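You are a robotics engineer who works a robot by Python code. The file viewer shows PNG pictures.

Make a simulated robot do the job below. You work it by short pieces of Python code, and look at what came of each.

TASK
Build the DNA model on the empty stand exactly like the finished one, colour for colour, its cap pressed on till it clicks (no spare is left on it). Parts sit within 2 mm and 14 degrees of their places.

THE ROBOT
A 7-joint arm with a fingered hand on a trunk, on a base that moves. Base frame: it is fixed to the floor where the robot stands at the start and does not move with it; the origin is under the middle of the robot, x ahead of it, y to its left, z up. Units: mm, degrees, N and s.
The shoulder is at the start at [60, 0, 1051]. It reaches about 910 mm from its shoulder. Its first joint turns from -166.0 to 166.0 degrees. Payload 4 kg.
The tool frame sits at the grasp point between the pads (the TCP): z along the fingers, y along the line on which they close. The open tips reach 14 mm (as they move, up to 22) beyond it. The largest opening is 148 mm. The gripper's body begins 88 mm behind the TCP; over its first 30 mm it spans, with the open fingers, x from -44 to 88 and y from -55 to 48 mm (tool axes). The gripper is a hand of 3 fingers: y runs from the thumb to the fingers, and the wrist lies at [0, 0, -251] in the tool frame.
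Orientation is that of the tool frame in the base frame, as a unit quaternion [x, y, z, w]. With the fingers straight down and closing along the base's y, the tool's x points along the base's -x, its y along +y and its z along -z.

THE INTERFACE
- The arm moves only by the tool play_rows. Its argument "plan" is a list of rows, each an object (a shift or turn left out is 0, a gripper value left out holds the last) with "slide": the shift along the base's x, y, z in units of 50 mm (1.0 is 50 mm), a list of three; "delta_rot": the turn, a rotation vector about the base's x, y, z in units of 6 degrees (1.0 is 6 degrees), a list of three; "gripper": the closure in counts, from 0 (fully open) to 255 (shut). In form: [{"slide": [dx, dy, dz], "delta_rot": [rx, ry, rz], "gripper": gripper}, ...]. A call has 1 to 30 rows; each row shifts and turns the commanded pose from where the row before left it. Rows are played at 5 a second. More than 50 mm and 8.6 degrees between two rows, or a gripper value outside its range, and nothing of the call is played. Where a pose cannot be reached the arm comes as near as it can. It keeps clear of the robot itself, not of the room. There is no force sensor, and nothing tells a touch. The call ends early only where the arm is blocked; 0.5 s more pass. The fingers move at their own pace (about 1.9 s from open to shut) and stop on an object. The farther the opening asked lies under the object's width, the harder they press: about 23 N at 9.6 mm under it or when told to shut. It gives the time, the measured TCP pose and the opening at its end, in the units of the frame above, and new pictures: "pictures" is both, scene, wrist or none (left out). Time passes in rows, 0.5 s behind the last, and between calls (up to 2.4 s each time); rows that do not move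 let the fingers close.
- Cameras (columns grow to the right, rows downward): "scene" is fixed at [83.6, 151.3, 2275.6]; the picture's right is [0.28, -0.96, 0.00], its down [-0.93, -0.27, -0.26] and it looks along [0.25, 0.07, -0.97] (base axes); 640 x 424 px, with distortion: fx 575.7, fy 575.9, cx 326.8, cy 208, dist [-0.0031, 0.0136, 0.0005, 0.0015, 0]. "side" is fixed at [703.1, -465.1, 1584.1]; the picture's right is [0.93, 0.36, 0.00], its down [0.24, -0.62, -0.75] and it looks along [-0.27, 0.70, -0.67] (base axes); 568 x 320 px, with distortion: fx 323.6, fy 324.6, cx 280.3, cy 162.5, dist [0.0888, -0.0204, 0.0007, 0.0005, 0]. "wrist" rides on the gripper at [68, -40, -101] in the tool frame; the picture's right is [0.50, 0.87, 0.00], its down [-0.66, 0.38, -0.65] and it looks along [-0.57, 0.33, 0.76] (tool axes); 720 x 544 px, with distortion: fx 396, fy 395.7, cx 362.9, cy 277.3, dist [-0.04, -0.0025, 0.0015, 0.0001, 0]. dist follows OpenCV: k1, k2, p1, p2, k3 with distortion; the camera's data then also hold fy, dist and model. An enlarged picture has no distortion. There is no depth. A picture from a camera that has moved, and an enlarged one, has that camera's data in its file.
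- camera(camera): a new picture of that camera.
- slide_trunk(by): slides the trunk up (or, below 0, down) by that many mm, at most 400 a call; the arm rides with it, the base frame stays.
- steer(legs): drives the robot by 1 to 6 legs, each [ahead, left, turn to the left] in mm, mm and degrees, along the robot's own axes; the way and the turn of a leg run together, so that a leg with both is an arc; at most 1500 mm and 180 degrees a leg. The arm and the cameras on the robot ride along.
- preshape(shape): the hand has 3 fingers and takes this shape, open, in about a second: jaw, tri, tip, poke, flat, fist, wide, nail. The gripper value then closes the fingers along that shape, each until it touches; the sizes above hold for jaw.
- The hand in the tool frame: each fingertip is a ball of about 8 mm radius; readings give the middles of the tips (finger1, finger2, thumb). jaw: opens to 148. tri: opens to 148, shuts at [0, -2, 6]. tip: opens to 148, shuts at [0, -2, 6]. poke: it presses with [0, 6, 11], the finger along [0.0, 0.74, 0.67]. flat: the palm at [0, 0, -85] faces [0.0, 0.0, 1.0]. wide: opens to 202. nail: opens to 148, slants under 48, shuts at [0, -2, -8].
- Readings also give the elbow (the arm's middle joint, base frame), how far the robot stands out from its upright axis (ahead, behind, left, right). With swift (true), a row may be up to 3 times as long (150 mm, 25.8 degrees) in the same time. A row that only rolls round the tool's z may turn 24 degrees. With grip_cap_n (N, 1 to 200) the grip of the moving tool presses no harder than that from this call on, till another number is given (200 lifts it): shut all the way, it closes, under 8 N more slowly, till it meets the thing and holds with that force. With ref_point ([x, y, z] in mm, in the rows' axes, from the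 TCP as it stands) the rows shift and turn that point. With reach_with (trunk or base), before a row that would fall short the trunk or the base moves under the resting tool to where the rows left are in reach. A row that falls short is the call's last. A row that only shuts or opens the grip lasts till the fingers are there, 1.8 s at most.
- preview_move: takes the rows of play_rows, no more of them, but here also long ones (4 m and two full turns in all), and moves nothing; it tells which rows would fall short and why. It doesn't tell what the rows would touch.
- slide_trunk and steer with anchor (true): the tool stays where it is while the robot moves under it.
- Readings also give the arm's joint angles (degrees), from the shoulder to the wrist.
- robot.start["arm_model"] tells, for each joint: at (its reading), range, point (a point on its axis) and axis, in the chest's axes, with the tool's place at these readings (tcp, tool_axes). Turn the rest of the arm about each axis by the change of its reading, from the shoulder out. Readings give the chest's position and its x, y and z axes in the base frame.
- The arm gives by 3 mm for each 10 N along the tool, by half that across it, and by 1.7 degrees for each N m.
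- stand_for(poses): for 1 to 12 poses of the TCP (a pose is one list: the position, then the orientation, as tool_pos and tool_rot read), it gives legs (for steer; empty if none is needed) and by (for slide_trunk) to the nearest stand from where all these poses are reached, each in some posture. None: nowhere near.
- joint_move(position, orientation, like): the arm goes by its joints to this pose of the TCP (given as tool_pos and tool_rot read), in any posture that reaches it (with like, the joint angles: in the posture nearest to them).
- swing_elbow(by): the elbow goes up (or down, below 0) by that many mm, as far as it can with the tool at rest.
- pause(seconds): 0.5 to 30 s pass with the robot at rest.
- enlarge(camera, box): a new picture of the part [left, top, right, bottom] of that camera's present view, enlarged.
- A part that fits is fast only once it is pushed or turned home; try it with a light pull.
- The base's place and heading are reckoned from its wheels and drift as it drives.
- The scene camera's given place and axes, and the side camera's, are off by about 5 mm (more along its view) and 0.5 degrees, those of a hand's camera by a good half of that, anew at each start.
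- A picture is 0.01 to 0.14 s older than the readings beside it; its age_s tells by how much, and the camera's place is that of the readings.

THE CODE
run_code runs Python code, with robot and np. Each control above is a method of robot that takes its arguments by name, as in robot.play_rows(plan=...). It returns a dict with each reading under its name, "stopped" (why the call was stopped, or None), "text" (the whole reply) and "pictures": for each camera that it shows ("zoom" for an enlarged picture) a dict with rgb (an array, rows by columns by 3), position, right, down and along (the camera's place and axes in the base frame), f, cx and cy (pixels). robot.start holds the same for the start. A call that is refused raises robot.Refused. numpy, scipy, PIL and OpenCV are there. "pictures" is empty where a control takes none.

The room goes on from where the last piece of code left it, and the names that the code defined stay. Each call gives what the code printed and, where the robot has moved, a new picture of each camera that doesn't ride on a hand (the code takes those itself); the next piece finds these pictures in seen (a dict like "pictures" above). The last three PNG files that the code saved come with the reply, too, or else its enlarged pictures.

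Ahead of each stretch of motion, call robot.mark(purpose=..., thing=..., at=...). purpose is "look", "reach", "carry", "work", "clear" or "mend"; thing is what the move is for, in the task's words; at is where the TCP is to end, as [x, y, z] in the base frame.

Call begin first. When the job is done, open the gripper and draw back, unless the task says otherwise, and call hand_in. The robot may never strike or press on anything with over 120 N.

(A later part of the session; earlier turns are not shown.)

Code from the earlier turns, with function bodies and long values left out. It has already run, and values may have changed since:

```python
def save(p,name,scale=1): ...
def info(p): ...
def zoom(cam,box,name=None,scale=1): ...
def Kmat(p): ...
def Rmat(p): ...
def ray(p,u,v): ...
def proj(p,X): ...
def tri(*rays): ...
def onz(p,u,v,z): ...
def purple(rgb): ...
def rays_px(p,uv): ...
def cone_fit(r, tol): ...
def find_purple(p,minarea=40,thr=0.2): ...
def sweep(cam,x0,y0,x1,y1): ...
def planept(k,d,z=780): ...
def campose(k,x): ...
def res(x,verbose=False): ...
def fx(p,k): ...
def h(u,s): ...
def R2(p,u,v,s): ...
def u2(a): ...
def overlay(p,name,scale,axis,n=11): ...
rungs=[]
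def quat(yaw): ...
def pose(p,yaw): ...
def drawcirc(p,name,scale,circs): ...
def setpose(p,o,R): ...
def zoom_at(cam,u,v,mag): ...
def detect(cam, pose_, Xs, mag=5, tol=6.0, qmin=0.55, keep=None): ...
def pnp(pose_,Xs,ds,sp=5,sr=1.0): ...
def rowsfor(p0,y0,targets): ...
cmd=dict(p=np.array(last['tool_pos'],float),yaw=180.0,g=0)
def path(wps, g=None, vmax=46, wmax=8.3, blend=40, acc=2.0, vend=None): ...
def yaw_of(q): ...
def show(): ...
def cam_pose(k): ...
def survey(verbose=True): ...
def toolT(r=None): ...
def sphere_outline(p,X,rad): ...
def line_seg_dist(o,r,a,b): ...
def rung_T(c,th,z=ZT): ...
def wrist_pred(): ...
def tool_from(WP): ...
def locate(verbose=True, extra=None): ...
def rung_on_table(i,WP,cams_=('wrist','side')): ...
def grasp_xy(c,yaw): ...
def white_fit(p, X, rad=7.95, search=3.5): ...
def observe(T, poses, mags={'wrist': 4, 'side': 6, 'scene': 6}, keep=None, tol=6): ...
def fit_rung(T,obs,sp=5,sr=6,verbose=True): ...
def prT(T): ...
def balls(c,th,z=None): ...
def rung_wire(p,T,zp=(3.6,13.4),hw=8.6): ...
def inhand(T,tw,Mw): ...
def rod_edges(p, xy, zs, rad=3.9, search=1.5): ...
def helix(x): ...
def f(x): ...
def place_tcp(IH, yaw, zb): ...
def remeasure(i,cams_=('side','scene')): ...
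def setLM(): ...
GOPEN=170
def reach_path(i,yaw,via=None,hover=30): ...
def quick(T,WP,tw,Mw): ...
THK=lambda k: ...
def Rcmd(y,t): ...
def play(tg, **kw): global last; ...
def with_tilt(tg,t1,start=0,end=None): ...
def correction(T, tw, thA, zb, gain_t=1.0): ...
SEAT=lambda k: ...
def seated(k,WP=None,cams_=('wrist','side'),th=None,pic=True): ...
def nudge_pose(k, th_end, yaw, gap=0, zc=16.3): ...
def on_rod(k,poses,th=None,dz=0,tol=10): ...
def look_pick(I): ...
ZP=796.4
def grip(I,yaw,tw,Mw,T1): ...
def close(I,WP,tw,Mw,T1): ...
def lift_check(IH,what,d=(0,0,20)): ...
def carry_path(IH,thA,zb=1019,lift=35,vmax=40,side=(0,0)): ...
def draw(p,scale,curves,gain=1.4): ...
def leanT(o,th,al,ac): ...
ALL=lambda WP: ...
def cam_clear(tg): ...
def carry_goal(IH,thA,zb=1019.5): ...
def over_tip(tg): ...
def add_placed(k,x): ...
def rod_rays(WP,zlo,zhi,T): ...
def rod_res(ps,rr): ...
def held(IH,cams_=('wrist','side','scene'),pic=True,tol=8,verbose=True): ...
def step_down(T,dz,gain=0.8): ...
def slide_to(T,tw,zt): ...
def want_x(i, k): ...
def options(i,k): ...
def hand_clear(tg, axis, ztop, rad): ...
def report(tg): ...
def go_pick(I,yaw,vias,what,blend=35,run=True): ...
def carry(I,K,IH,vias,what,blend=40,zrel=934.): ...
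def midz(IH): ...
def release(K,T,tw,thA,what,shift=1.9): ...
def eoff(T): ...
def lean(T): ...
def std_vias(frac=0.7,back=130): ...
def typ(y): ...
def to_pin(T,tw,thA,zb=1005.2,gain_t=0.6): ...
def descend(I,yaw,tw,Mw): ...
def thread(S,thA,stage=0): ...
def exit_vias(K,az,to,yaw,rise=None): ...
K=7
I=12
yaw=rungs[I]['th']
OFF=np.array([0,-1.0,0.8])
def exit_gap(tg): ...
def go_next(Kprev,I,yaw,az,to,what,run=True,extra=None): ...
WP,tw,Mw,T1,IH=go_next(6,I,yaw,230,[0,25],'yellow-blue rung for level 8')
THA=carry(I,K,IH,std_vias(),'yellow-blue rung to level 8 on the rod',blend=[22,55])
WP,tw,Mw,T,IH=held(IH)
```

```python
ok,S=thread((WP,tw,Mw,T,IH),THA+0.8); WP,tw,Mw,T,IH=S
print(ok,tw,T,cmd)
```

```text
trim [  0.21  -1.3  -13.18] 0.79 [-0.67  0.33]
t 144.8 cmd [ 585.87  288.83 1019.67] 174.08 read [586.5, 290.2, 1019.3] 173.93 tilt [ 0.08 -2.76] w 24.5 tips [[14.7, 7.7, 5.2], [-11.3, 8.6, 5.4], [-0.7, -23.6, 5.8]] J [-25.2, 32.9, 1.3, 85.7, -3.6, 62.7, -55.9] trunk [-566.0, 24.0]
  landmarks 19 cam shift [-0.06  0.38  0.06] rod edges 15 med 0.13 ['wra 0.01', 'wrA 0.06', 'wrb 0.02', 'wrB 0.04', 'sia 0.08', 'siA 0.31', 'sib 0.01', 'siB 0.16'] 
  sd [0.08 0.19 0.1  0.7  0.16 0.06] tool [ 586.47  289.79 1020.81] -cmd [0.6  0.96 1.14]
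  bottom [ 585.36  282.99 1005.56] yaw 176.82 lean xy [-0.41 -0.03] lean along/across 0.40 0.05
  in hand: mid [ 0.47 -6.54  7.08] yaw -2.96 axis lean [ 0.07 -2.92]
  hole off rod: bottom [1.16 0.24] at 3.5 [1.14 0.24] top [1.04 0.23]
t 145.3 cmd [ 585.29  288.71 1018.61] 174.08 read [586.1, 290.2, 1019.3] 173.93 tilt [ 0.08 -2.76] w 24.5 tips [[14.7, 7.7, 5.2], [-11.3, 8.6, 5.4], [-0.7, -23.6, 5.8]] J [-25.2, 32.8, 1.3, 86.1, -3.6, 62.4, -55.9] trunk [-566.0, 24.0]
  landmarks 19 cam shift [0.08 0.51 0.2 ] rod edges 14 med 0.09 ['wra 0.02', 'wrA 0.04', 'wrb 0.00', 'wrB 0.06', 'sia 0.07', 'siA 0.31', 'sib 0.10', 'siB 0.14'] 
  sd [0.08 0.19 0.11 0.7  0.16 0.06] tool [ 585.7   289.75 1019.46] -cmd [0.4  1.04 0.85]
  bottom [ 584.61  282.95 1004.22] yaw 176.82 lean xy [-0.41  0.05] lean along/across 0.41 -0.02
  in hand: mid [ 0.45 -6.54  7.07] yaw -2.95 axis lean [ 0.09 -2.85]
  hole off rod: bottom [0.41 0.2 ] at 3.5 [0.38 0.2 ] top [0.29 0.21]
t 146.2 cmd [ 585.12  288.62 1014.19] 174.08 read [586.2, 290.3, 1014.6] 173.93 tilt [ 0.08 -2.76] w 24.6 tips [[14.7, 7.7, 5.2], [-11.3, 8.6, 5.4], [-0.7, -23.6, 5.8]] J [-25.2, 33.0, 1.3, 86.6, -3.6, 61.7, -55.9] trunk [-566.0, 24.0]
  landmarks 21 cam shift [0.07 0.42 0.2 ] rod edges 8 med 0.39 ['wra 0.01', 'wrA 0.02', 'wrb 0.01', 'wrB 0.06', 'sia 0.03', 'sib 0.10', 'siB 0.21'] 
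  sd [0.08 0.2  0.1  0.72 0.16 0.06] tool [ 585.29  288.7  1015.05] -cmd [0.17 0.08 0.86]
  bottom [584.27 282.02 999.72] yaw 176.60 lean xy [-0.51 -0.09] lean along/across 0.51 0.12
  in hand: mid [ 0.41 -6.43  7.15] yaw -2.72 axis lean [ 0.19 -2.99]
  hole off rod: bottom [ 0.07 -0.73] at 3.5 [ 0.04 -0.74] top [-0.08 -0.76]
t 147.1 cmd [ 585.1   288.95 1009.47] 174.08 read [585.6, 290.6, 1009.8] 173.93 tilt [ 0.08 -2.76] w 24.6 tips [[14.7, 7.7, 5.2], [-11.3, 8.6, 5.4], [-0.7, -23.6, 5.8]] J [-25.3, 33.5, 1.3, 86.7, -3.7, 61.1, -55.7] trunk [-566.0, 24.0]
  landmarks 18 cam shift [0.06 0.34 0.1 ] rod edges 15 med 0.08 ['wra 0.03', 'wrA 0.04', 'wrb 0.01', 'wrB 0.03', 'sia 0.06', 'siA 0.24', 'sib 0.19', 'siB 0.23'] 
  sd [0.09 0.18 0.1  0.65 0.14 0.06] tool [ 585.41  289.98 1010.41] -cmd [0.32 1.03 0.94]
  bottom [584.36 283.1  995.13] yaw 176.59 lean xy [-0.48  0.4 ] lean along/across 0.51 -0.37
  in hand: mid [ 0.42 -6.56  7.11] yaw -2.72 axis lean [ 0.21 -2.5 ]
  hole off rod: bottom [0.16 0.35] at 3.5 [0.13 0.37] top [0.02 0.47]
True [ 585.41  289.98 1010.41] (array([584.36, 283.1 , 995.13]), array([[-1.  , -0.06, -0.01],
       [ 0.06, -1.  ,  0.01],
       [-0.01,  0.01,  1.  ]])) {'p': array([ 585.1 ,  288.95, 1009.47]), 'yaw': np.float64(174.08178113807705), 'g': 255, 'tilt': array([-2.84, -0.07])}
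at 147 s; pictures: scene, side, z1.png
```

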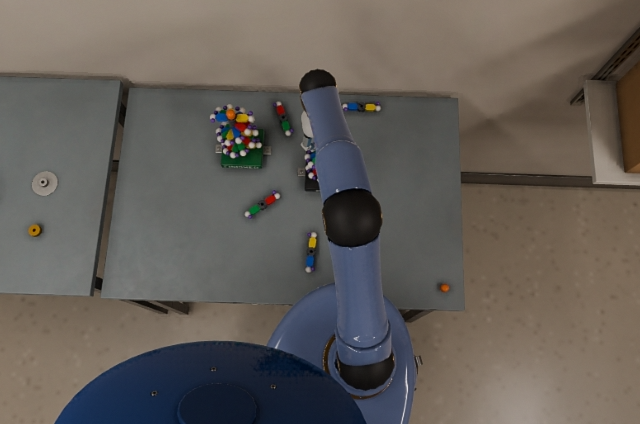

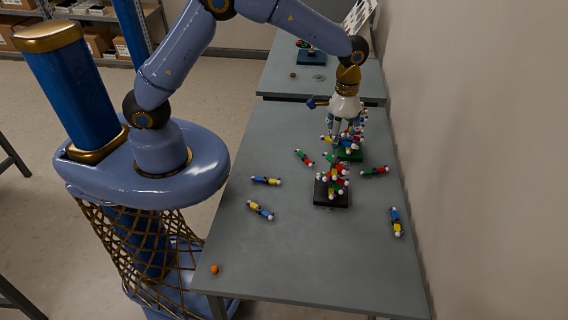

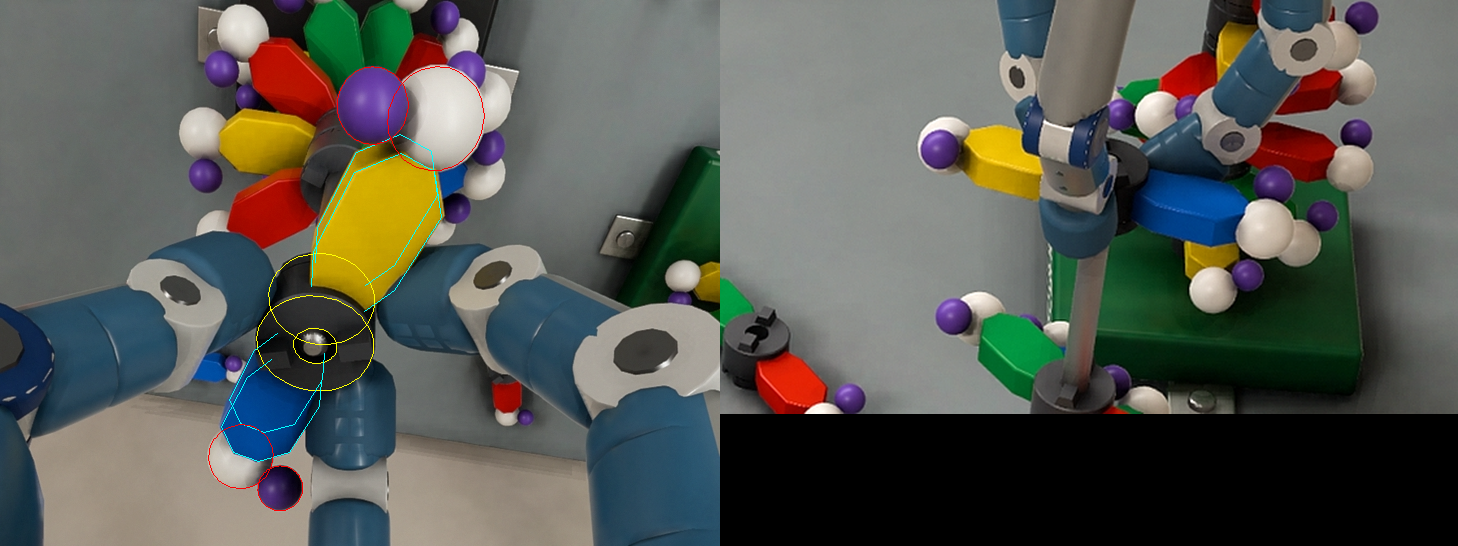

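```python
import inspect
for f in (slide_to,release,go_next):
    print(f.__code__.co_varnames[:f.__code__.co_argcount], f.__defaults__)
zt=SEAT(K)+(tw[2]-T[0][2])+2.5
print(zt)
slide_to(T,tw,zt)
WP,tw,Mw,T,IH=held(IH)
```

```text
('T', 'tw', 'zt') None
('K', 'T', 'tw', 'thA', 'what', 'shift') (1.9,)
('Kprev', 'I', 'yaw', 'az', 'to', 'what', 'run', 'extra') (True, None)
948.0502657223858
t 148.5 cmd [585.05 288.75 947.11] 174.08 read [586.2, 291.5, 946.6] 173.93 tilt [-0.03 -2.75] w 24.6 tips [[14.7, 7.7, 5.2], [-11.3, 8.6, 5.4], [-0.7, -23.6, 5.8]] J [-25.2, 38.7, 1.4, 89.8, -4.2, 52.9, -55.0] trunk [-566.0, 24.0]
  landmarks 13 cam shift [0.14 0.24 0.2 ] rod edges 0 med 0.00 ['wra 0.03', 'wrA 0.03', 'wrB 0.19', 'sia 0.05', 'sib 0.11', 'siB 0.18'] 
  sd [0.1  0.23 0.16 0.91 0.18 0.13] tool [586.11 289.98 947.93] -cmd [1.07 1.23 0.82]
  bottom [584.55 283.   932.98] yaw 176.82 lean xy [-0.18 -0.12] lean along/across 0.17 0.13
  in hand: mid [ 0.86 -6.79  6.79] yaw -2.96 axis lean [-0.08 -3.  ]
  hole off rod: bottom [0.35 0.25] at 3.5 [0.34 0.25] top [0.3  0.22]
at 149 s; pictures: scene, side, z1.png
```

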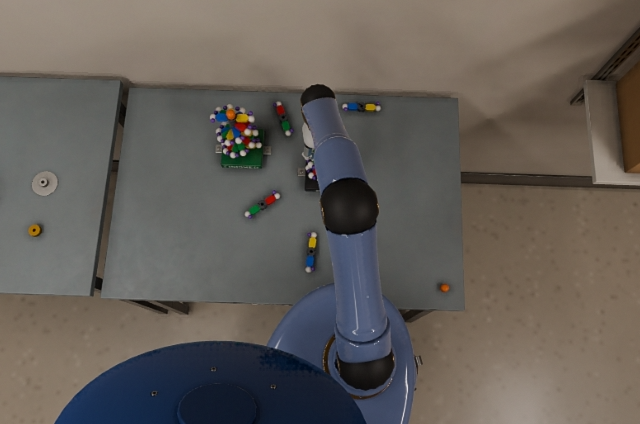

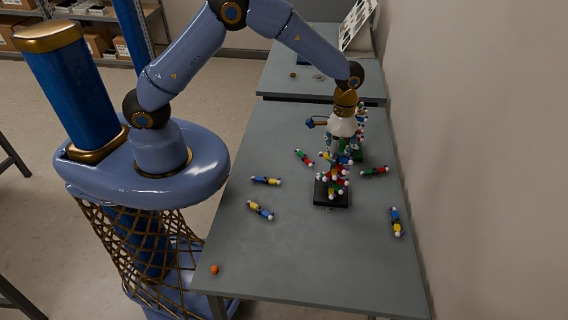

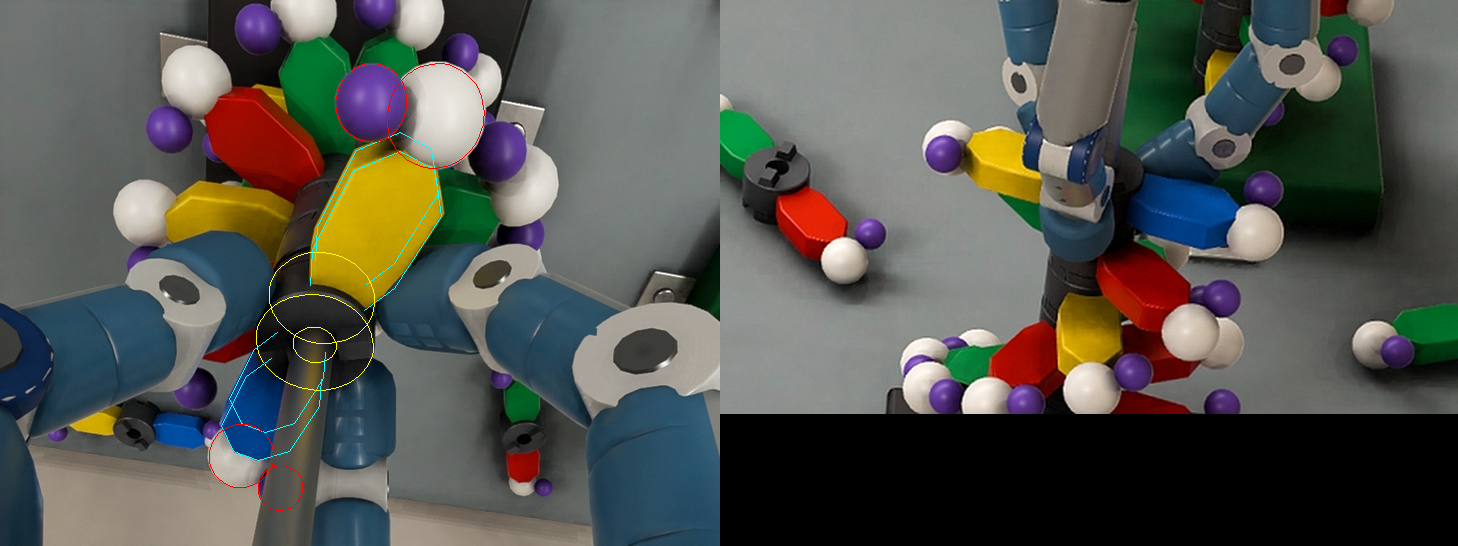

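```python
WP,tw,Mw,x=release(K,T,tw,THA+0.8,'yellow-blue rung on level 8',shift=0.9)
print(x)
```

```text
t 150.1 cmd [585.11 289.65 947.11] 174.36 read [586.3, 291.6, 946.5] 174.39 tilt [-0.02 -2.75] w 49.6 tips [[27.8, 15.9, 5.2], [-28.6, 16.7, 6.3], [0.8, -32.9, 6.3]] J [-25.1, 38.7, 1.5, 89.8, -4.3, 52.8, -55.4] trunk [-566.0, 24.0]
  level 8: angle off -0.25 (sd 0.13), height off -0.28 (sd 0.13), rest [ 0.33  0.05  0.24 -0.15] ['wra', 'wrA', 'wrB', 'sia', 'sib', 'siB'] max res 0.13
[-0.25 -0.28]
at 150 s; pictures: scene, side, z2.png
```

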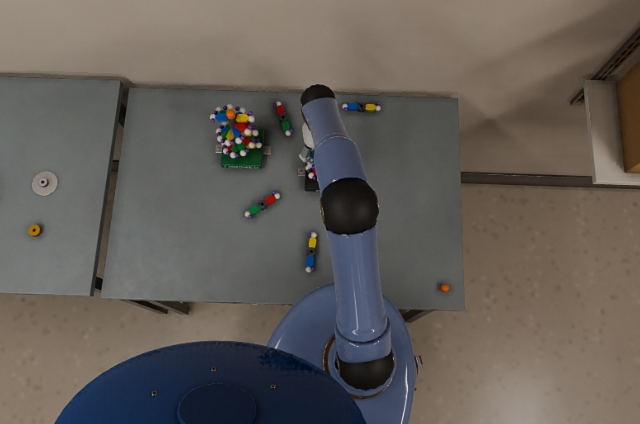

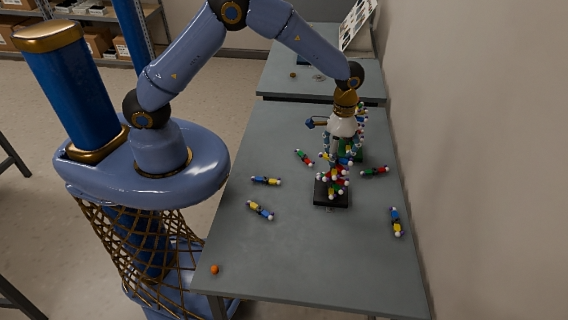

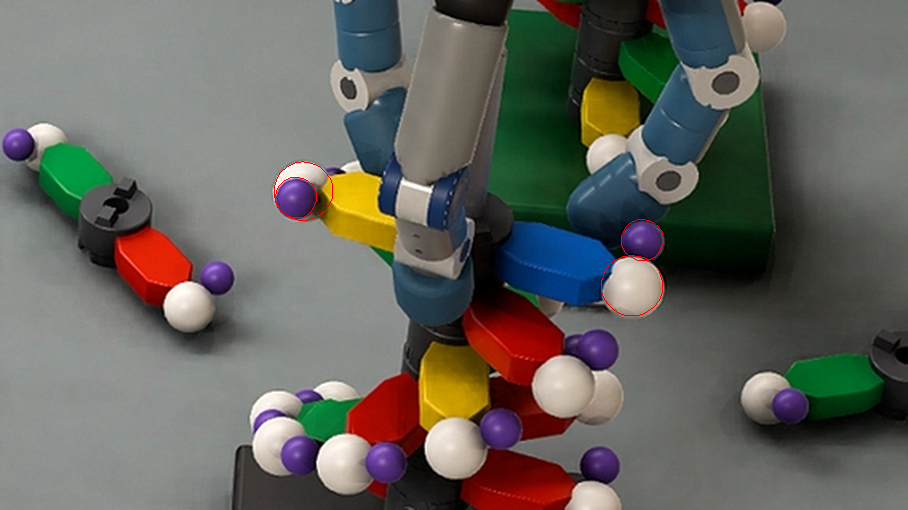

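```python
add_placed(K,x)
import dis,io
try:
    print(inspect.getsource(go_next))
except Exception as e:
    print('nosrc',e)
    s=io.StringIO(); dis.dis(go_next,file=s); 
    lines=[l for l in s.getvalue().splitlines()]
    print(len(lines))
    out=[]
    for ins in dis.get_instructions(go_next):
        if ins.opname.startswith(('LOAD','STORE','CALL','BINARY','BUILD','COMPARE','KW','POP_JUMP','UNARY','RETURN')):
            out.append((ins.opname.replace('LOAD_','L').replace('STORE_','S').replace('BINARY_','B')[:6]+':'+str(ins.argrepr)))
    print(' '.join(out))
for i in (7,1,8): print(i,{k:(np.round(v,1) if isinstance(v,(np.ndarray,float)) else v) for k,v in rungs[i].items()})
```

```text
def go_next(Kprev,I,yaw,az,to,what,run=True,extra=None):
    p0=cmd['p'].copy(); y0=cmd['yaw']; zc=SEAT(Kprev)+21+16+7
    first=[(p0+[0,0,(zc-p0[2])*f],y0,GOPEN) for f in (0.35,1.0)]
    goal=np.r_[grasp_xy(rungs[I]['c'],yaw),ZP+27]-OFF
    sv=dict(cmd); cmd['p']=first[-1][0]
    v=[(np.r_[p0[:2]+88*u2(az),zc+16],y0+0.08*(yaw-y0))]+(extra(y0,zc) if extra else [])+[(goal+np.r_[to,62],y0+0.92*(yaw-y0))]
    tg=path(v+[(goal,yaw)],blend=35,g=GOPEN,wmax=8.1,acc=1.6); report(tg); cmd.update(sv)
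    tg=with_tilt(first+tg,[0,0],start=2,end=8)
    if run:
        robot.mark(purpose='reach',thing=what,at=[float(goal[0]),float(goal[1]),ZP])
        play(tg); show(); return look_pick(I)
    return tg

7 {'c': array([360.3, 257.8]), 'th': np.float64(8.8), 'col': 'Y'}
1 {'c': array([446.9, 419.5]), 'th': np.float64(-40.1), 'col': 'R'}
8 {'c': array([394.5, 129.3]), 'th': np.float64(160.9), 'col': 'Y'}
at 150 s; pictures: none, as the robot has not moved
```

```python
I=7;K=8;yaw=float(rungs[7]['th']); OFF=np.array([0,-1.2,0.9])
print(want_x(I,K))
for az in (130,138,144,250,258,264):
    for to in ([20,15],[20,-15]):
        print(az,to,end=' '); tg=go_next(7,I,yaw,az,to,'',run=False)
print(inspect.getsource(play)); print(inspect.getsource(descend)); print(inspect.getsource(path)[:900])
```

```text
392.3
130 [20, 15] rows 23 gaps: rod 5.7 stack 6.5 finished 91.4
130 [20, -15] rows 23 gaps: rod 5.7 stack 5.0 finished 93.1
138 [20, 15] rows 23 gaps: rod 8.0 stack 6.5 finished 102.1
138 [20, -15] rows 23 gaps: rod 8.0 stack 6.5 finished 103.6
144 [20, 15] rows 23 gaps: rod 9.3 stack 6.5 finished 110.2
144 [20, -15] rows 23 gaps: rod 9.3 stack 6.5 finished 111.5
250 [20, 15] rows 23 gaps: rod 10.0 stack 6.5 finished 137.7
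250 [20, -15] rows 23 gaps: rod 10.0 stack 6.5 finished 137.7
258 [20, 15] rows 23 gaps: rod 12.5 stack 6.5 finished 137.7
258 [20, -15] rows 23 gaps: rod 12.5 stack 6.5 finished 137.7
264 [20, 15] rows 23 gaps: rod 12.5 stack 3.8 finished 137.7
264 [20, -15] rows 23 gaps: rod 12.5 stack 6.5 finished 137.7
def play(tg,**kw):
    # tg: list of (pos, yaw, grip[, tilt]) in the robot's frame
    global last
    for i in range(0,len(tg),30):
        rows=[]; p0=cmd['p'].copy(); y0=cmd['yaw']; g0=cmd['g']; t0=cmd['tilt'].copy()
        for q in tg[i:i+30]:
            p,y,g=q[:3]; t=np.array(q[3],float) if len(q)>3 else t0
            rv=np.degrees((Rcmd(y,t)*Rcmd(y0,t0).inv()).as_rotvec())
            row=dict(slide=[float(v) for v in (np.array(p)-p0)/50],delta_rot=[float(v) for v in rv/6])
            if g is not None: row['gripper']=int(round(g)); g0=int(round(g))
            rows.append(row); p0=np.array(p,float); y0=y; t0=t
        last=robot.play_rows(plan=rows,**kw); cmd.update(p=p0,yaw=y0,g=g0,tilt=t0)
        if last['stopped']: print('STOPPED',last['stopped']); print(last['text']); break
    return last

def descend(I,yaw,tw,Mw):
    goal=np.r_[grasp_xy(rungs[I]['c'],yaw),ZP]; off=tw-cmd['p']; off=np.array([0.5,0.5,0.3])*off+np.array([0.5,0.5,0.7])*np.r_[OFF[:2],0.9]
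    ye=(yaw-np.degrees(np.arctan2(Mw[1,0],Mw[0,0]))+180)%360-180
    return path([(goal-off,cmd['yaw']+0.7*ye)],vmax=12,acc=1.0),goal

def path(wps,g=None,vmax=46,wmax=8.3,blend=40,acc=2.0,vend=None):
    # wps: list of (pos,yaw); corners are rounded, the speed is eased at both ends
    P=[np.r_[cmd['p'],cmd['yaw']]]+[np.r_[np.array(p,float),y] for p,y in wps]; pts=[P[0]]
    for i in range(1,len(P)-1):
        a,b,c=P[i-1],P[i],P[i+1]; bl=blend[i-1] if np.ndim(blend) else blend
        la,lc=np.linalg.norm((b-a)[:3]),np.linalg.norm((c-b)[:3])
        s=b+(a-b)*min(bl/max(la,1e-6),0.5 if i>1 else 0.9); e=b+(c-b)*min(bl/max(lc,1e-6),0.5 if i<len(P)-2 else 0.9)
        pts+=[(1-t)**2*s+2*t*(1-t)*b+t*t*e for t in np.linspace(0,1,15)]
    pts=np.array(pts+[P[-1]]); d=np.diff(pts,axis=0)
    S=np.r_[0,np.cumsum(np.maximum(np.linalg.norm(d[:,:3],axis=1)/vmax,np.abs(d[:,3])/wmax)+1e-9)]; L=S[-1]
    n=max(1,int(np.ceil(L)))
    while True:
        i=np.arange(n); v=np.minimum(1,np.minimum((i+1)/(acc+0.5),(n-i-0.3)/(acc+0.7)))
at 150 s; pictures: none, as the robot has not moved
```

```python
WP,tw,Mw,T1,IH=go_next(7,I,yaw,144,[20,15],'yellow-blue rung for level 9')
```

```text
rows 23 gaps: rod 9.3 stack 6.5 finished 110.2
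t 155.6 cmd [360.52 255.38 822.5 ] 8.76 read [361.7, 256.1, 822.6] 8.72 tilt [ 0.14 -0.33] w 49.4 tips [[27.8, 15.9, 5.2], [-28.6, 16.7, 6.3], [0.8, -32.9, 6.3]] J [-50.3, 34.9, -13.8, 138.4, 45.1, 10.7, 75.6] trunk [-566.0, 24.0]
landmarks ['r7a', 'r7b', 'r8a'] rms 0.019 sd [0.32 0.17 0.41 0.08 0.15 0.04] 
 tool world [360.34 254.07 823.6 ] -read [-1.36 -2.03  1.  ] -cmd [-0.18 -1.31  1.1 ] rot [0.03 0.1  0.  ]
 fit [('wrist', 'a', np.float64(0.99), 0.02), ('wrist', 'A', np.float64(0.62), 0.04), ('wrist', 'b', np.float64(0.74), 0.01), ('wrist', 'B', np.float64(0.58), 0.04), ('side', 'a', np.float64(0.69), 0.3), ('side', 'A', np.float64(0.88), 0.1)] 
  sd [0.07 0.13 0.1  0.54 0.2  0.05]
  bottom [360.38 257.7  781.26] yaw 8.78 lean xy [-0.26  0.41] lean along/across -0.20 0.45
  in hand: mid [ 0.57 -3.83 33.82] yaw -0.06 axis lean [-0.21 -0.14]
  moved by [ 0.11 -0.08  0.06] n 6
at 156 s; pictures: scene, side, z1.png
```

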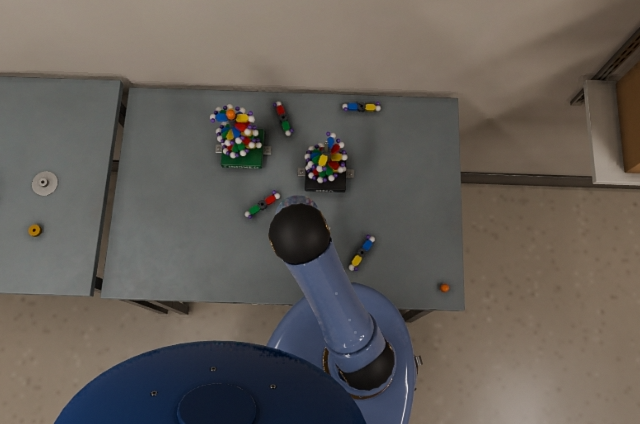

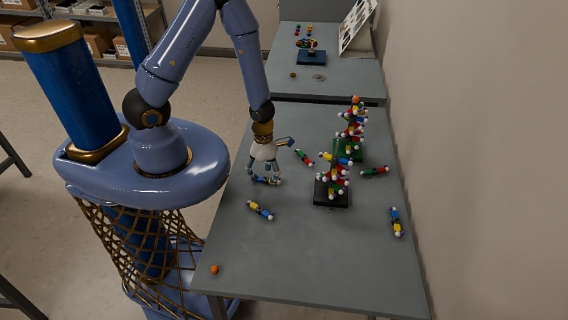

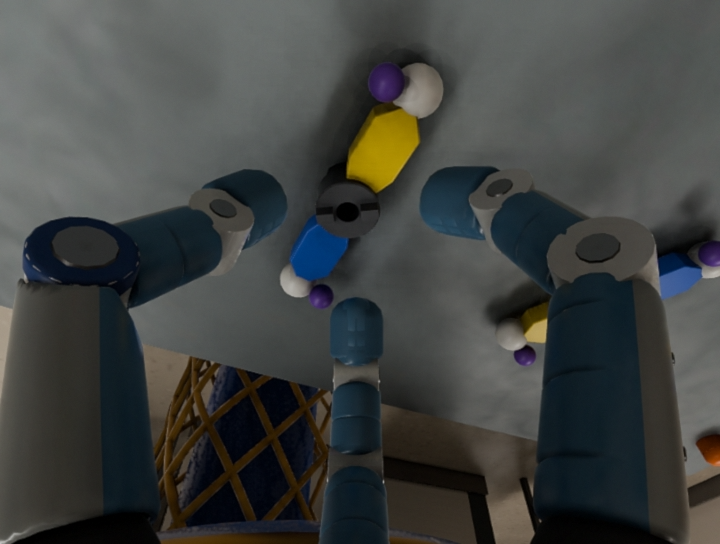

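```python
WP,tw,Mw,T2,IH=grip(I,yaw,tw,Mw,T1)
```

```text
t 156.9 cmd [360.61 255.44 795.44] 8.79 read [361.1, 257.2, 794.7] 8.83 tilt [ 0.13 -0.22] w 49.4 tips [[27.8, 15.9, 5.2], [-28.6, 16.7, 6.3], [0.8, -32.9, 6.3]] J [-43.4, 39.8, -6.1, 137.1, 47.6, 5.0, 72.4] trunk [-566.0, 24.0]
landmarks ['r7a', 'r7b'] rms 0.006 sd [0.27 0.22 0.46 0.12 0.18 0.06] 
 tool world [359.86 254.86 796.06] -read [-1.24 -2.34  1.36] -cmd [-0.76 -0.57  0.62] rot [-0.03  0.11 -0.  ]
  in hand: mid [ 0.93 -2.82  6.29] yaw 0.05 axis lean [-0.21 -0.2 ]
t 158.8 cmd [360.61 255.44 795.44] 8.79 read [361.2, 257.5, 794.7] 8.83 tilt [ 0.13 -0.22] w 24.9 tips [[13.6, 9.8, 4.4], [-12.4, 8.5, 5.1], [-0.1, -23.0, 6.2]] J [-43.3, 39.8, -6.0, 137.1, 47.6, 5.0, 72.3] trunk [-566.0, 24.0]
  n 4  bottom [359.38 259.81 781.75] yaw 8.09 lean xy [-0.34  2.67] lean along/across 0.04 2.69
  in hand: mid [ 0.3  -5.38  5.8 ] yaw 0.74 axis lean [ 0.06 -2.44]
at 159 s; pictures: scene, side, z1.png
```

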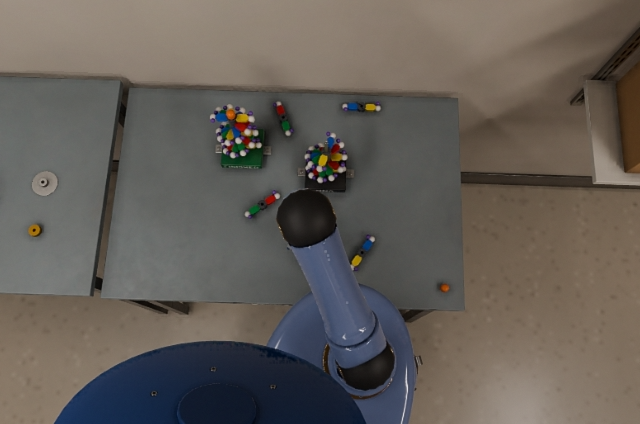

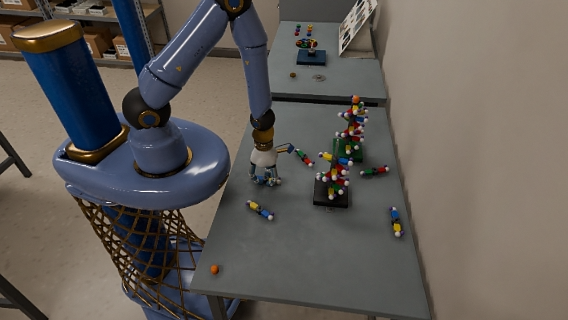

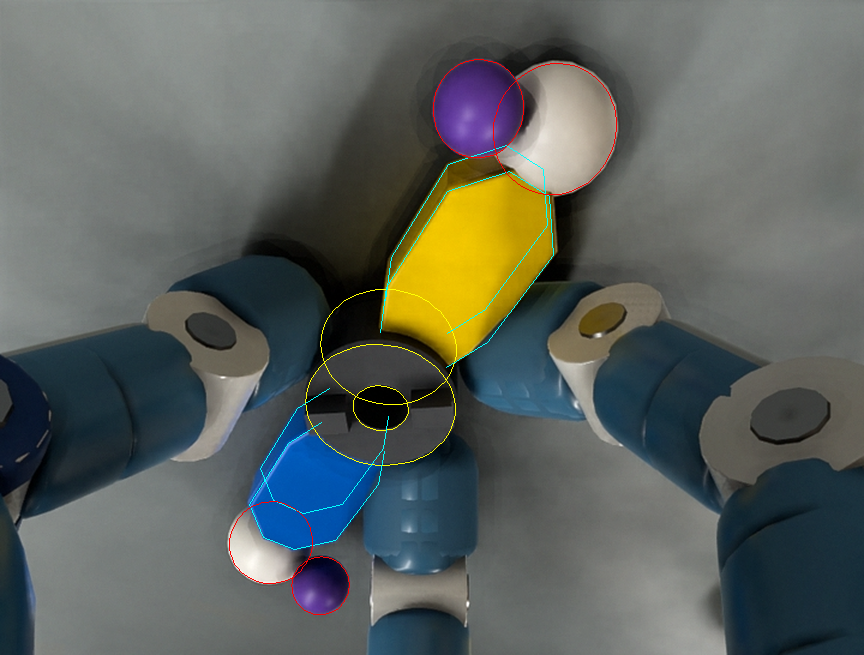

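```python
THA=carry(I,K,IH,std_vias(),'yellow-blue rung to level 9 on the rod',blend=[22,55])
WP,tw,Mw,T,IH=held(IH)
print(THA)
```

```text
yaw 33.0 tilt [2.08 1.28] over tip 3.9
rows 12 gaps: rod 6.4 stack 62.8 finished 139.7
t 161.6 cmd [ 587.21  278.77 1032.16] 33.04 read [587.5, 280.0, 1032.2] 32.88 tilt [-1.34  2.11] w 24.2 tips [[13.6, 9.8, 4.4], [-12.4, 8.5, 5.1], [-0.1, -23.0, 6.2]] J [-46.4, 35.1, -35.2, 86.8, 24.0, 66.1, 62.9] trunk [-566.0, 24.0]
  landmarks 9 cam shift [ 0.22 -0.22  0.05] rod edges 16 med 0.02 ['wra 0.00', 'wrA 0.02', 'wrb 0.03', 'wrB 0.08', 'sib 0.05', 'siB 0.11'] 
  sd [0.14 0.19 0.32 0.54 0.48 0.07] tool [ 587.11  278.09 1032.73] -cmd [-0.1  -0.67  0.56]
  bottom [ 584.52  283.05 1018.48] yaw 31.97 lean xy [-0.03  0.78] lean along/across 0.39 0.68
  in hand: mid [ 0.59 -5.4   6.  ] yaw 1.02 axis lean [ 0.35 -3.27]
  hole off rod: bottom [0.32 0.3 ] at 3.5 [0.32 0.34] top [0.31 0.53]
392.3
at 162 s; pictures: scene, side, z1.png
```

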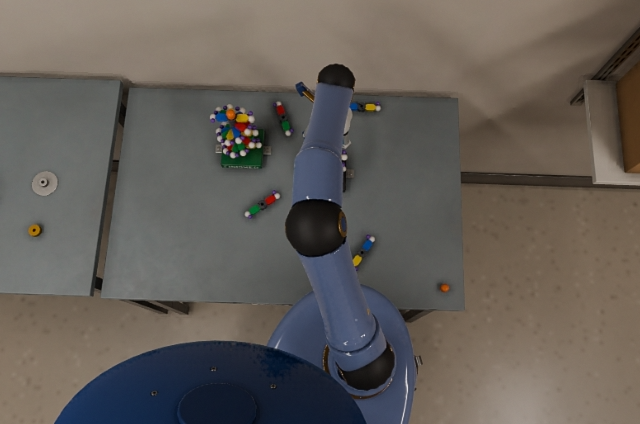

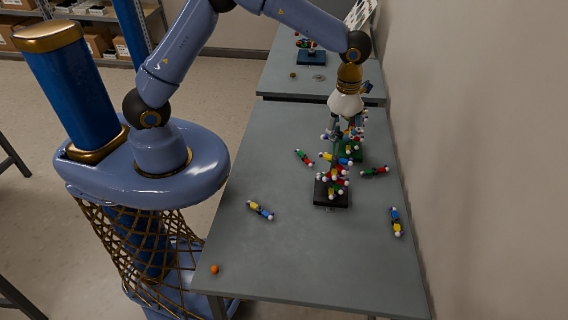

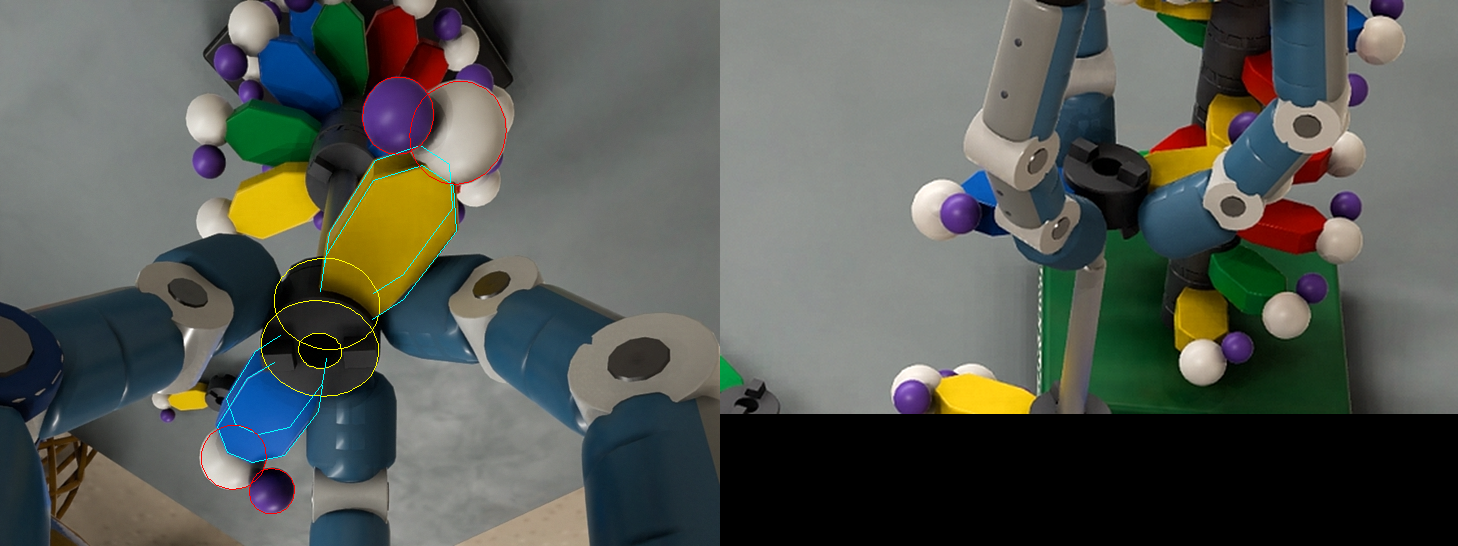

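```python
THA=THA%360
ok,S=thread((WP,tw,Mw,T,IH),THA+0.3); WP,tw,Mw,T,IH=S
print(ok)
if ok:
    zt=SEAT(K)+(tw[2]-T[0][2])+2.5
    slide_to(T,tw,zt)
    WP,tw,Mw,T,IH=held(IH)
```

```text
trim [ -0.44  -0.44 -13.14] 0.63 [0.47 0.02]
t 162.8 cmd [ 586.77  278.33 1019.02] 33.66 read [586.6, 278.1, 1018.8] 33.96 tilt [-1.53  2.65] w 24.2 tips [[13.6, 9.8, 4.4], [-12.4, 8.5, 5.1], [-0.1, -23.0, 6.2]] J [-45.7, 35.7, -34.3, 88.1, 24.8, 64.2, 61.1] trunk [-566.0, 24.0]
  landmarks 10 cam shift [-0.04  0.14 -0.15] rod edges 16 med 0.03 ['wra 0.01', 'wrA 0.03', 'wrb 0.03', 'wrB 0.06', 'sia 0.03', 'sib 0.05', 'siB 0.13'] 
  sd [0.13 0.17 0.14 0.47 0.47 0.06] tool [ 586.27  278.25 1019.55] -cmd [-0.51 -0.08  0.53]
  bottom [ 583.58  283.27 1005.3 ] yaw 32.97 lean xy [0.   0.32] lean along/across 0.18 0.26
  in hand: mid [ 0.58 -5.39  6.05] yaw 1.02 axis lean [ 0.36 -3.29]
  hole off rod: bottom [-0.62  0.52] at 3.5 [-0.62  0.54] top [-0.62  0.61]
t 163.4 cmd [ 587.08  278.06 1018.22] 33.66 read [589.0, 279.2, 1018.4] 33.96 tilt [-1.53  2.65] w 24.2 tips [[13.6, 9.8, 4.4], [-12.4, 8.5, 5.1], [-0.1, -23.0, 6.2]] J [-45.6, 35.7, -34.2, 88.1, 24.8, 64.1, 61.0] trunk [-566.0, 24.0]
  landmarks 9 cam shift [ 0.02  0.11 -0.07] rod edges 16 med 0.02 ['wra 0.01', 'wrA 0.04', 'wrb 0.01', 'wrB 0.08', 'sia 0.05', 'sib 0.05', 'siB 0.13'] 
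  sd [0.13 0.16 0.13 0.47 0.47 0.06] tool [ 586.74  277.45 1019.24] -cmd [-0.34 -0.61  1.02]
  bottom [ 584.11  282.55 1005.15] yaw 32.97 lean xy [-0.09  0.27] lean along/across 0.07 0.27
  in hand: mid [ 0.65 -5.43  5.89] yaw 1.02 axis lean [ 0.29 -3.32]
  hole off rod: bottom [-0.09 -0.2 ] at 3.5 [-0.1  -0.18] top [-0.12 -0.12]
t 164.4 cmd [ 587.13  278.15 1012.87] 33.66 read [587.7, 279.1, 1012.4] 33.96 tilt [-1.53  2.65] w 24.2 tips [[13.6, 9.8, 4.4], [-12.4, 8.5, 5.1], [-0.1, -23.0, 6.2]] J [-45.5, 36.2, -34.0, 88.3, 25.0, 63.5, 60.9] trunk [-566.0, 24.0]
  landmarks 10 cam shift [-0.05  0.08 -0.02] rod edges 14 med 0.03 ['wra 0.00', 'wrA 0.03', 'wrb 0.02', 'wrB 0.11', 'sia 0.04', 'sib 0.02', 'siB 0.20'] 
  sd [0.14 0.17 0.15 0.51 0.52 0.06] tool [ 587.03  277.92 1014.2 ] -cmd [-0.1  -0.23  1.33]
  bottom [ 584.34  282.96 1000.01] yaw 32.93 lean xy [0.02 0.33] lean along/across 0.20 0.26
  in hand: mid [ 0.6  -5.42  5.98] yaw 1.05 axis lean [ 0.38 -3.28]
  hole off rod: bottom [0.14 0.21] at 3.5 [0.14 0.23] top [0.14 0.31]
t 165.2 cmd [ 587.07  278.05 1007.86] 33.66 read [588.3, 280.2, 1007.3] 33.96 tilt [-1.53  2.65] w 24.2 tips [[13.6, 9.8, 4.4], [-12.4, 8.5, 5.1], [-0.1, -23.0, 6.2]] J [-45.4, 36.5, -33.8, 88.8, 25.3, 62.7, 60.7] trunk [-566.0, 24.0]
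  landmarks 9 cam shift [-0.13 -0.14  0.14] rod edges 14 med 0.03 ['wra 0.01', 'wrA 0.02', 'wrb 0.03', 'wrB 0.11', 'sia 0.17', 'sib 0.05', 'siB 0.17'] 
  sd [0.15 0.18 0.14 0.52 0.52 0.06] tool [ 586.82  277.75 1008.59] -cmd [-0.25 -0.3   0.73]
  bottom [584.15 282.8  994.44] yaw 32.92 lean xy [-0.11  0.39] lean along/across 0.12 0.39
  in hand: mid [ 0.6  -5.42  5.95] yaw 1.06 axis lean [ 0.36 -3.44]
  hole off rod: bottom [-0.05  0.05] at 3.5 [-0.06  0.07] top [-0.08  0.16]
True
t 166.4 cmd [587.1  278.   963.21] 33.66 read [588.2, 279.0, 962.5] 33.96 tilt [-1.53  2.65] w 24.2 tips [[13.6, 9.8, 4.4], [-12.4, 8.5, 5.1], [-0.1, -23.0, 6.2]] J [-44.1, 40.0, -31.7, 91.3, 27.4, 57.0, 58.8] trunk [-566.0, 24.0]
  landmarks 7 cam shift [-0.21  0.15  0.26] rod edges 0 med 0.00 ['wra 0.01', 'wrA 0.07', 'wrb 0.02', 'wrB 0.06', 'sia 0.07', 'sib 0.02', 'siB 0.04'] 
  sd [0.16 0.21 0.16 0.52 0.53 0.07] tool [586.77 277.72 963.54] -cmd [-0.33 -0.28  0.33]
  bottom [584.18 282.77 949.41] yaw 32.90 lean xy [-0.27  0.62] lean along/across 0.11 0.67
  in hand: mid [ 0.68 -5.42  5.93] yaw 1.11 axis lean [ 0.29 -3.69]
  hole off rod: bottom [-0.02  0.02] at 3.5 [-0.03  0.05] top [-0.1  0.2]
at 166 s; pictures: scene, side, z1.png
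```

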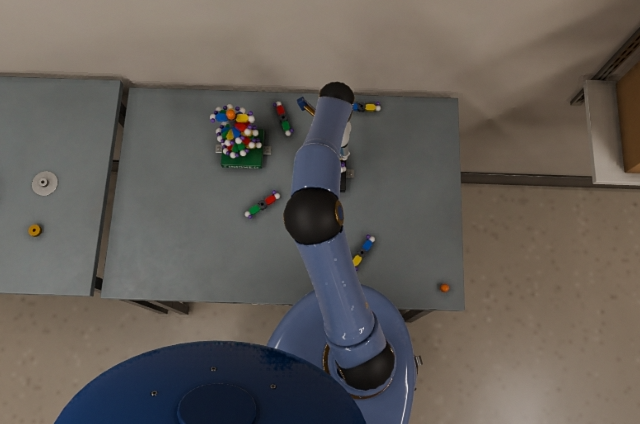

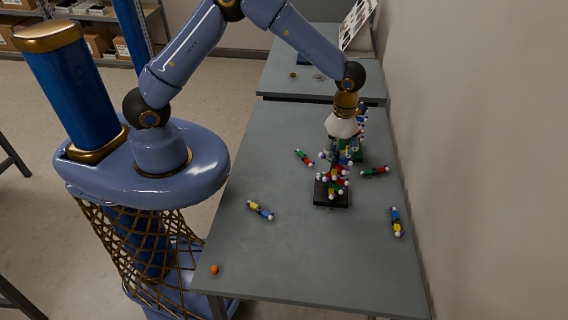

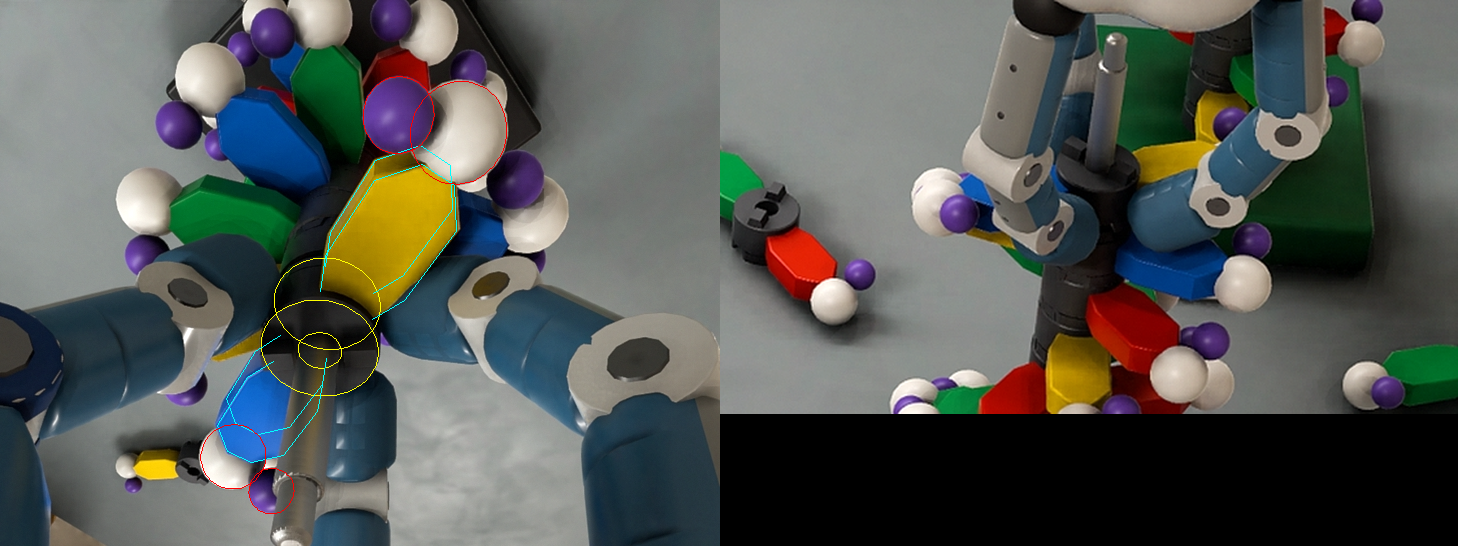

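```python
WP,tw,Mw,x=release(K,T,tw,THA+0.5,'yellow-blue rung on level 9',shift=0.9)
print(x)
if abs(x[1])<1.2: add_placed(K,x)
I=1;K=9;yaw=float(rungs[1]['th']+180); OFF=np.array([-0.8,-1.4,1.2])
print(want_x(I,K), yaw)
for az in (116,124,130,136):
    for to in ([10,-10],[20,-20]):
        print(az,to,end=' '); tg=go_next(8,I,yaw,az,to,'',run=False)
```

```text
t 167.5 cmd [587.59 277.25 963.21] 33.56 read [588.1, 279.0, 962.9] 33.96 tilt [-1.53  2.65] w 50.2 tips [[28.7, 17.8, 5.7], [-28.1, 15.5, 5.5], [0.4, -33.4, 5.8]] J [-44.1, 40.0, -31.7, 91.3, 27.4, 57.0, 58.8] trunk [-566.0, 24.0]
  level 9: angle off -0.39 (sd 0.10), height off -0.45 (sd 0.08), rest [-0.16 -0.23  0.01  0.28] ['wra', 'wrA', 'wrb', 'wrB', 'sia', 'siA', 'sib'] max res 0.19
[-0.39 -0.45]
248.3 139.8557319125262
116 [10, -10] rows 16 gaps: rod 10.8 stack 6.5 finished 36.3
116 [20, -20] rows 16 gaps: rod 10.8 stack 6.5 finished 38.1
124 [10, -10] rows 16 gaps: rod 13.0 stack 6.5 finished 41.4
124 [20, -20] rows 16 gaps: rod 13.0 stack 6.5 finished 42.9
130 [10, -10] rows 16 gaps: rod 13.0 stack 6.5 finished 45.4
130 [20, -20] rows 16 gaps: rod 13.0 stack 6.5 finished 46.7
136 [10, -10] rows 16 gaps: rod 10.1 stack 6.5 finished 49.4
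136 [20, -20] rows 16 gaps: rod 10.1 stack 6.5 finished 50.4
at 168 s; pictures: scene, side, z2.png
```

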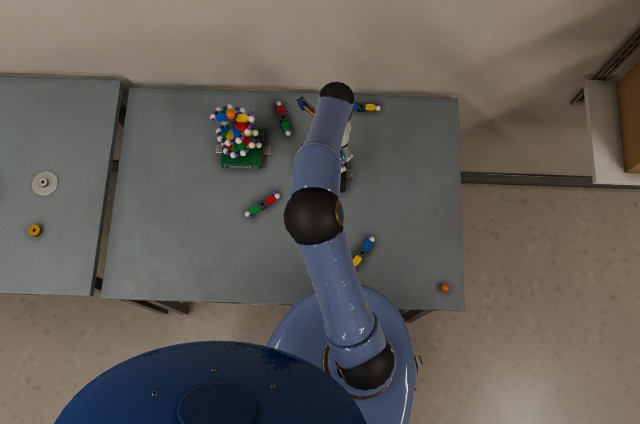

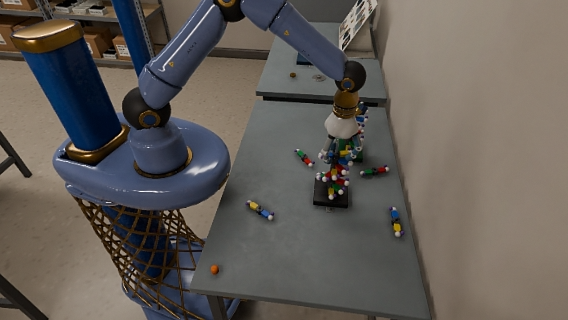

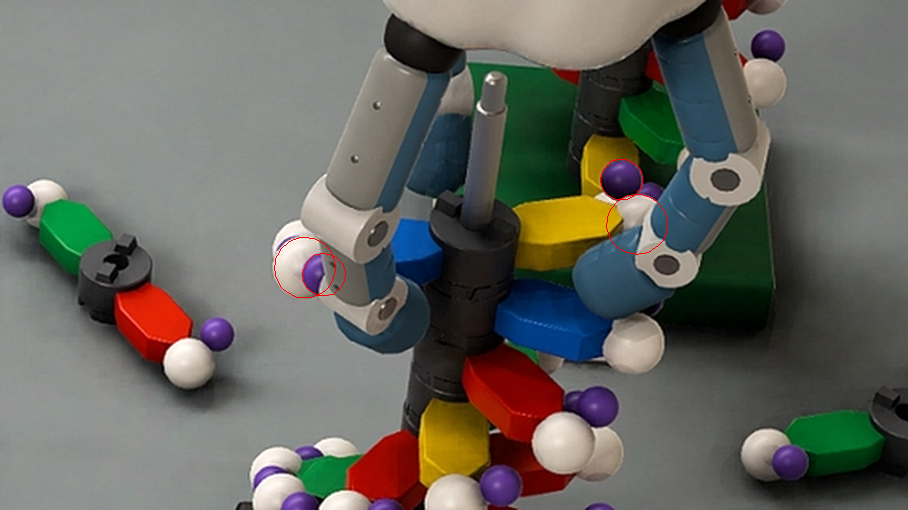

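```python
WP,tw,Mw,T1,IH=go_next(8,I,yaw,127,[10,-10],'red-green rung for level 10')
```

```text
rows 16 gaps: rod 13.0 stack 6.5 finished 43.4
t 171.6 cmd [450.27 423.51 822.2 ] 139.86 read [450.6, 425.1, 820.0] 140.12 tilt [ 0.14 -0.29] w 50.3 tips [[28.7, 17.8, 5.7], [-29.0, 16.4, 5.4], [0.4, -33.4, 5.8]] J [-51.4, 48.7, -5.8, 99.8, 7.7, 32.0, -9.1] trunk [-566.0, 24.0]
landmarks ['f00', 'r4a', 'p0b', 'r1a', 'r1b', 'r5a'] rms 0.047 sd [0.09 0.11 0.15 0.03 0.02 0.02] 
 tool world [450.17 423.14 820.17] -read [-0.43 -1.96  0.17] -cmd [-0.1  -0.37 -2.03] rot [-0.01 -0.08 -0.07]
 fit [('wrist', 'a', np.float64(1.0), 0.01), ('wrist', 'A', np.float64(0.57), 0.08), ('wrist', 'b', np.float64(0.89), 0.02), ('wrist', 'B', np.float64(0.62), 0.04), ('side', 'a', np.float64(0.94), 0.02), ('side', 'A', np.float64(1.0), 0.12), ('side', 'B', np.float64(0.3), 0.38)] 
  sd [0.13 0.12 0.19 0.48 0.35 0.06]
  bottom [446.83 419.62 781.35] yaw -40.17 lean xy [ 0.15 -0.12] lean along/across 0.19 0.00
  in hand: mid [ 0.47 -4.79 30.33] yaw 0.23 axis lean [-0.56 -0.09]
  moved by [-0.09  0.07  0.15] n 7
at 172 s; pictures: scene, side, z1.png
```

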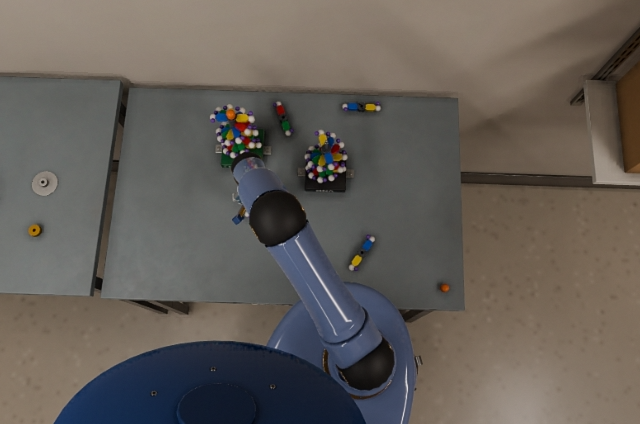

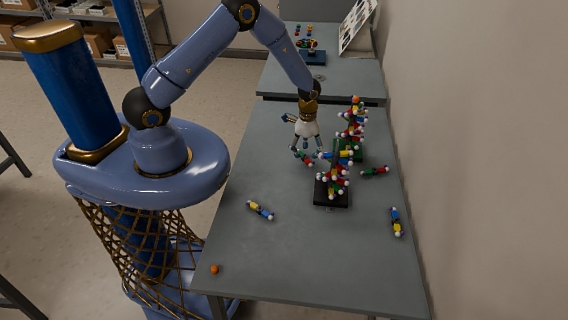

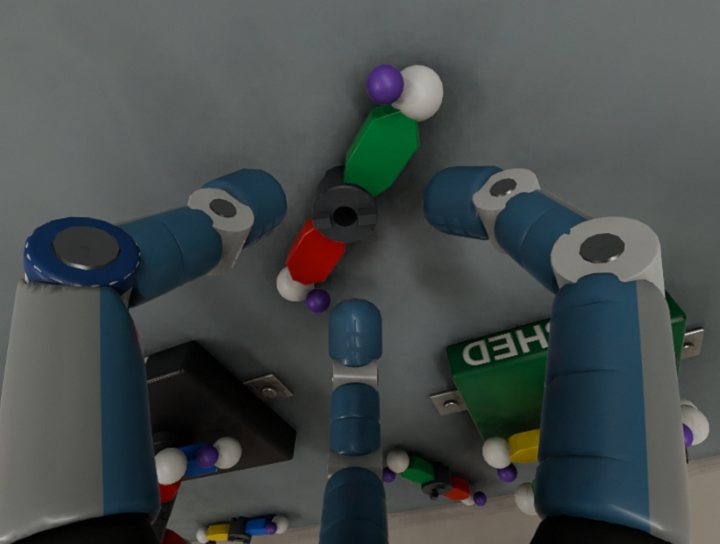

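```python
r=robot.camera(camera='wrist'); print(r['text'][:600])
WP,tw,Mw,ds,L=locate()
```

```text
taken
landmarks ['f00', 'r4a', 'p0b', 'r1a', 'r1b', 'r5a'] rms 0.046 sd [0.09 0.11 0.15 0.03 0.03 0.02] 
 tool world [450.17 423.14 820.17] -read [-0.43 -1.96  0.17] -cmd [-0.1  -0.37 -2.03] rot [-0.01 -0.08 -0.07]
at 172 s; pictures: 2194_zoom.png, 2195_zoom.png, 2196_zoom.png
```

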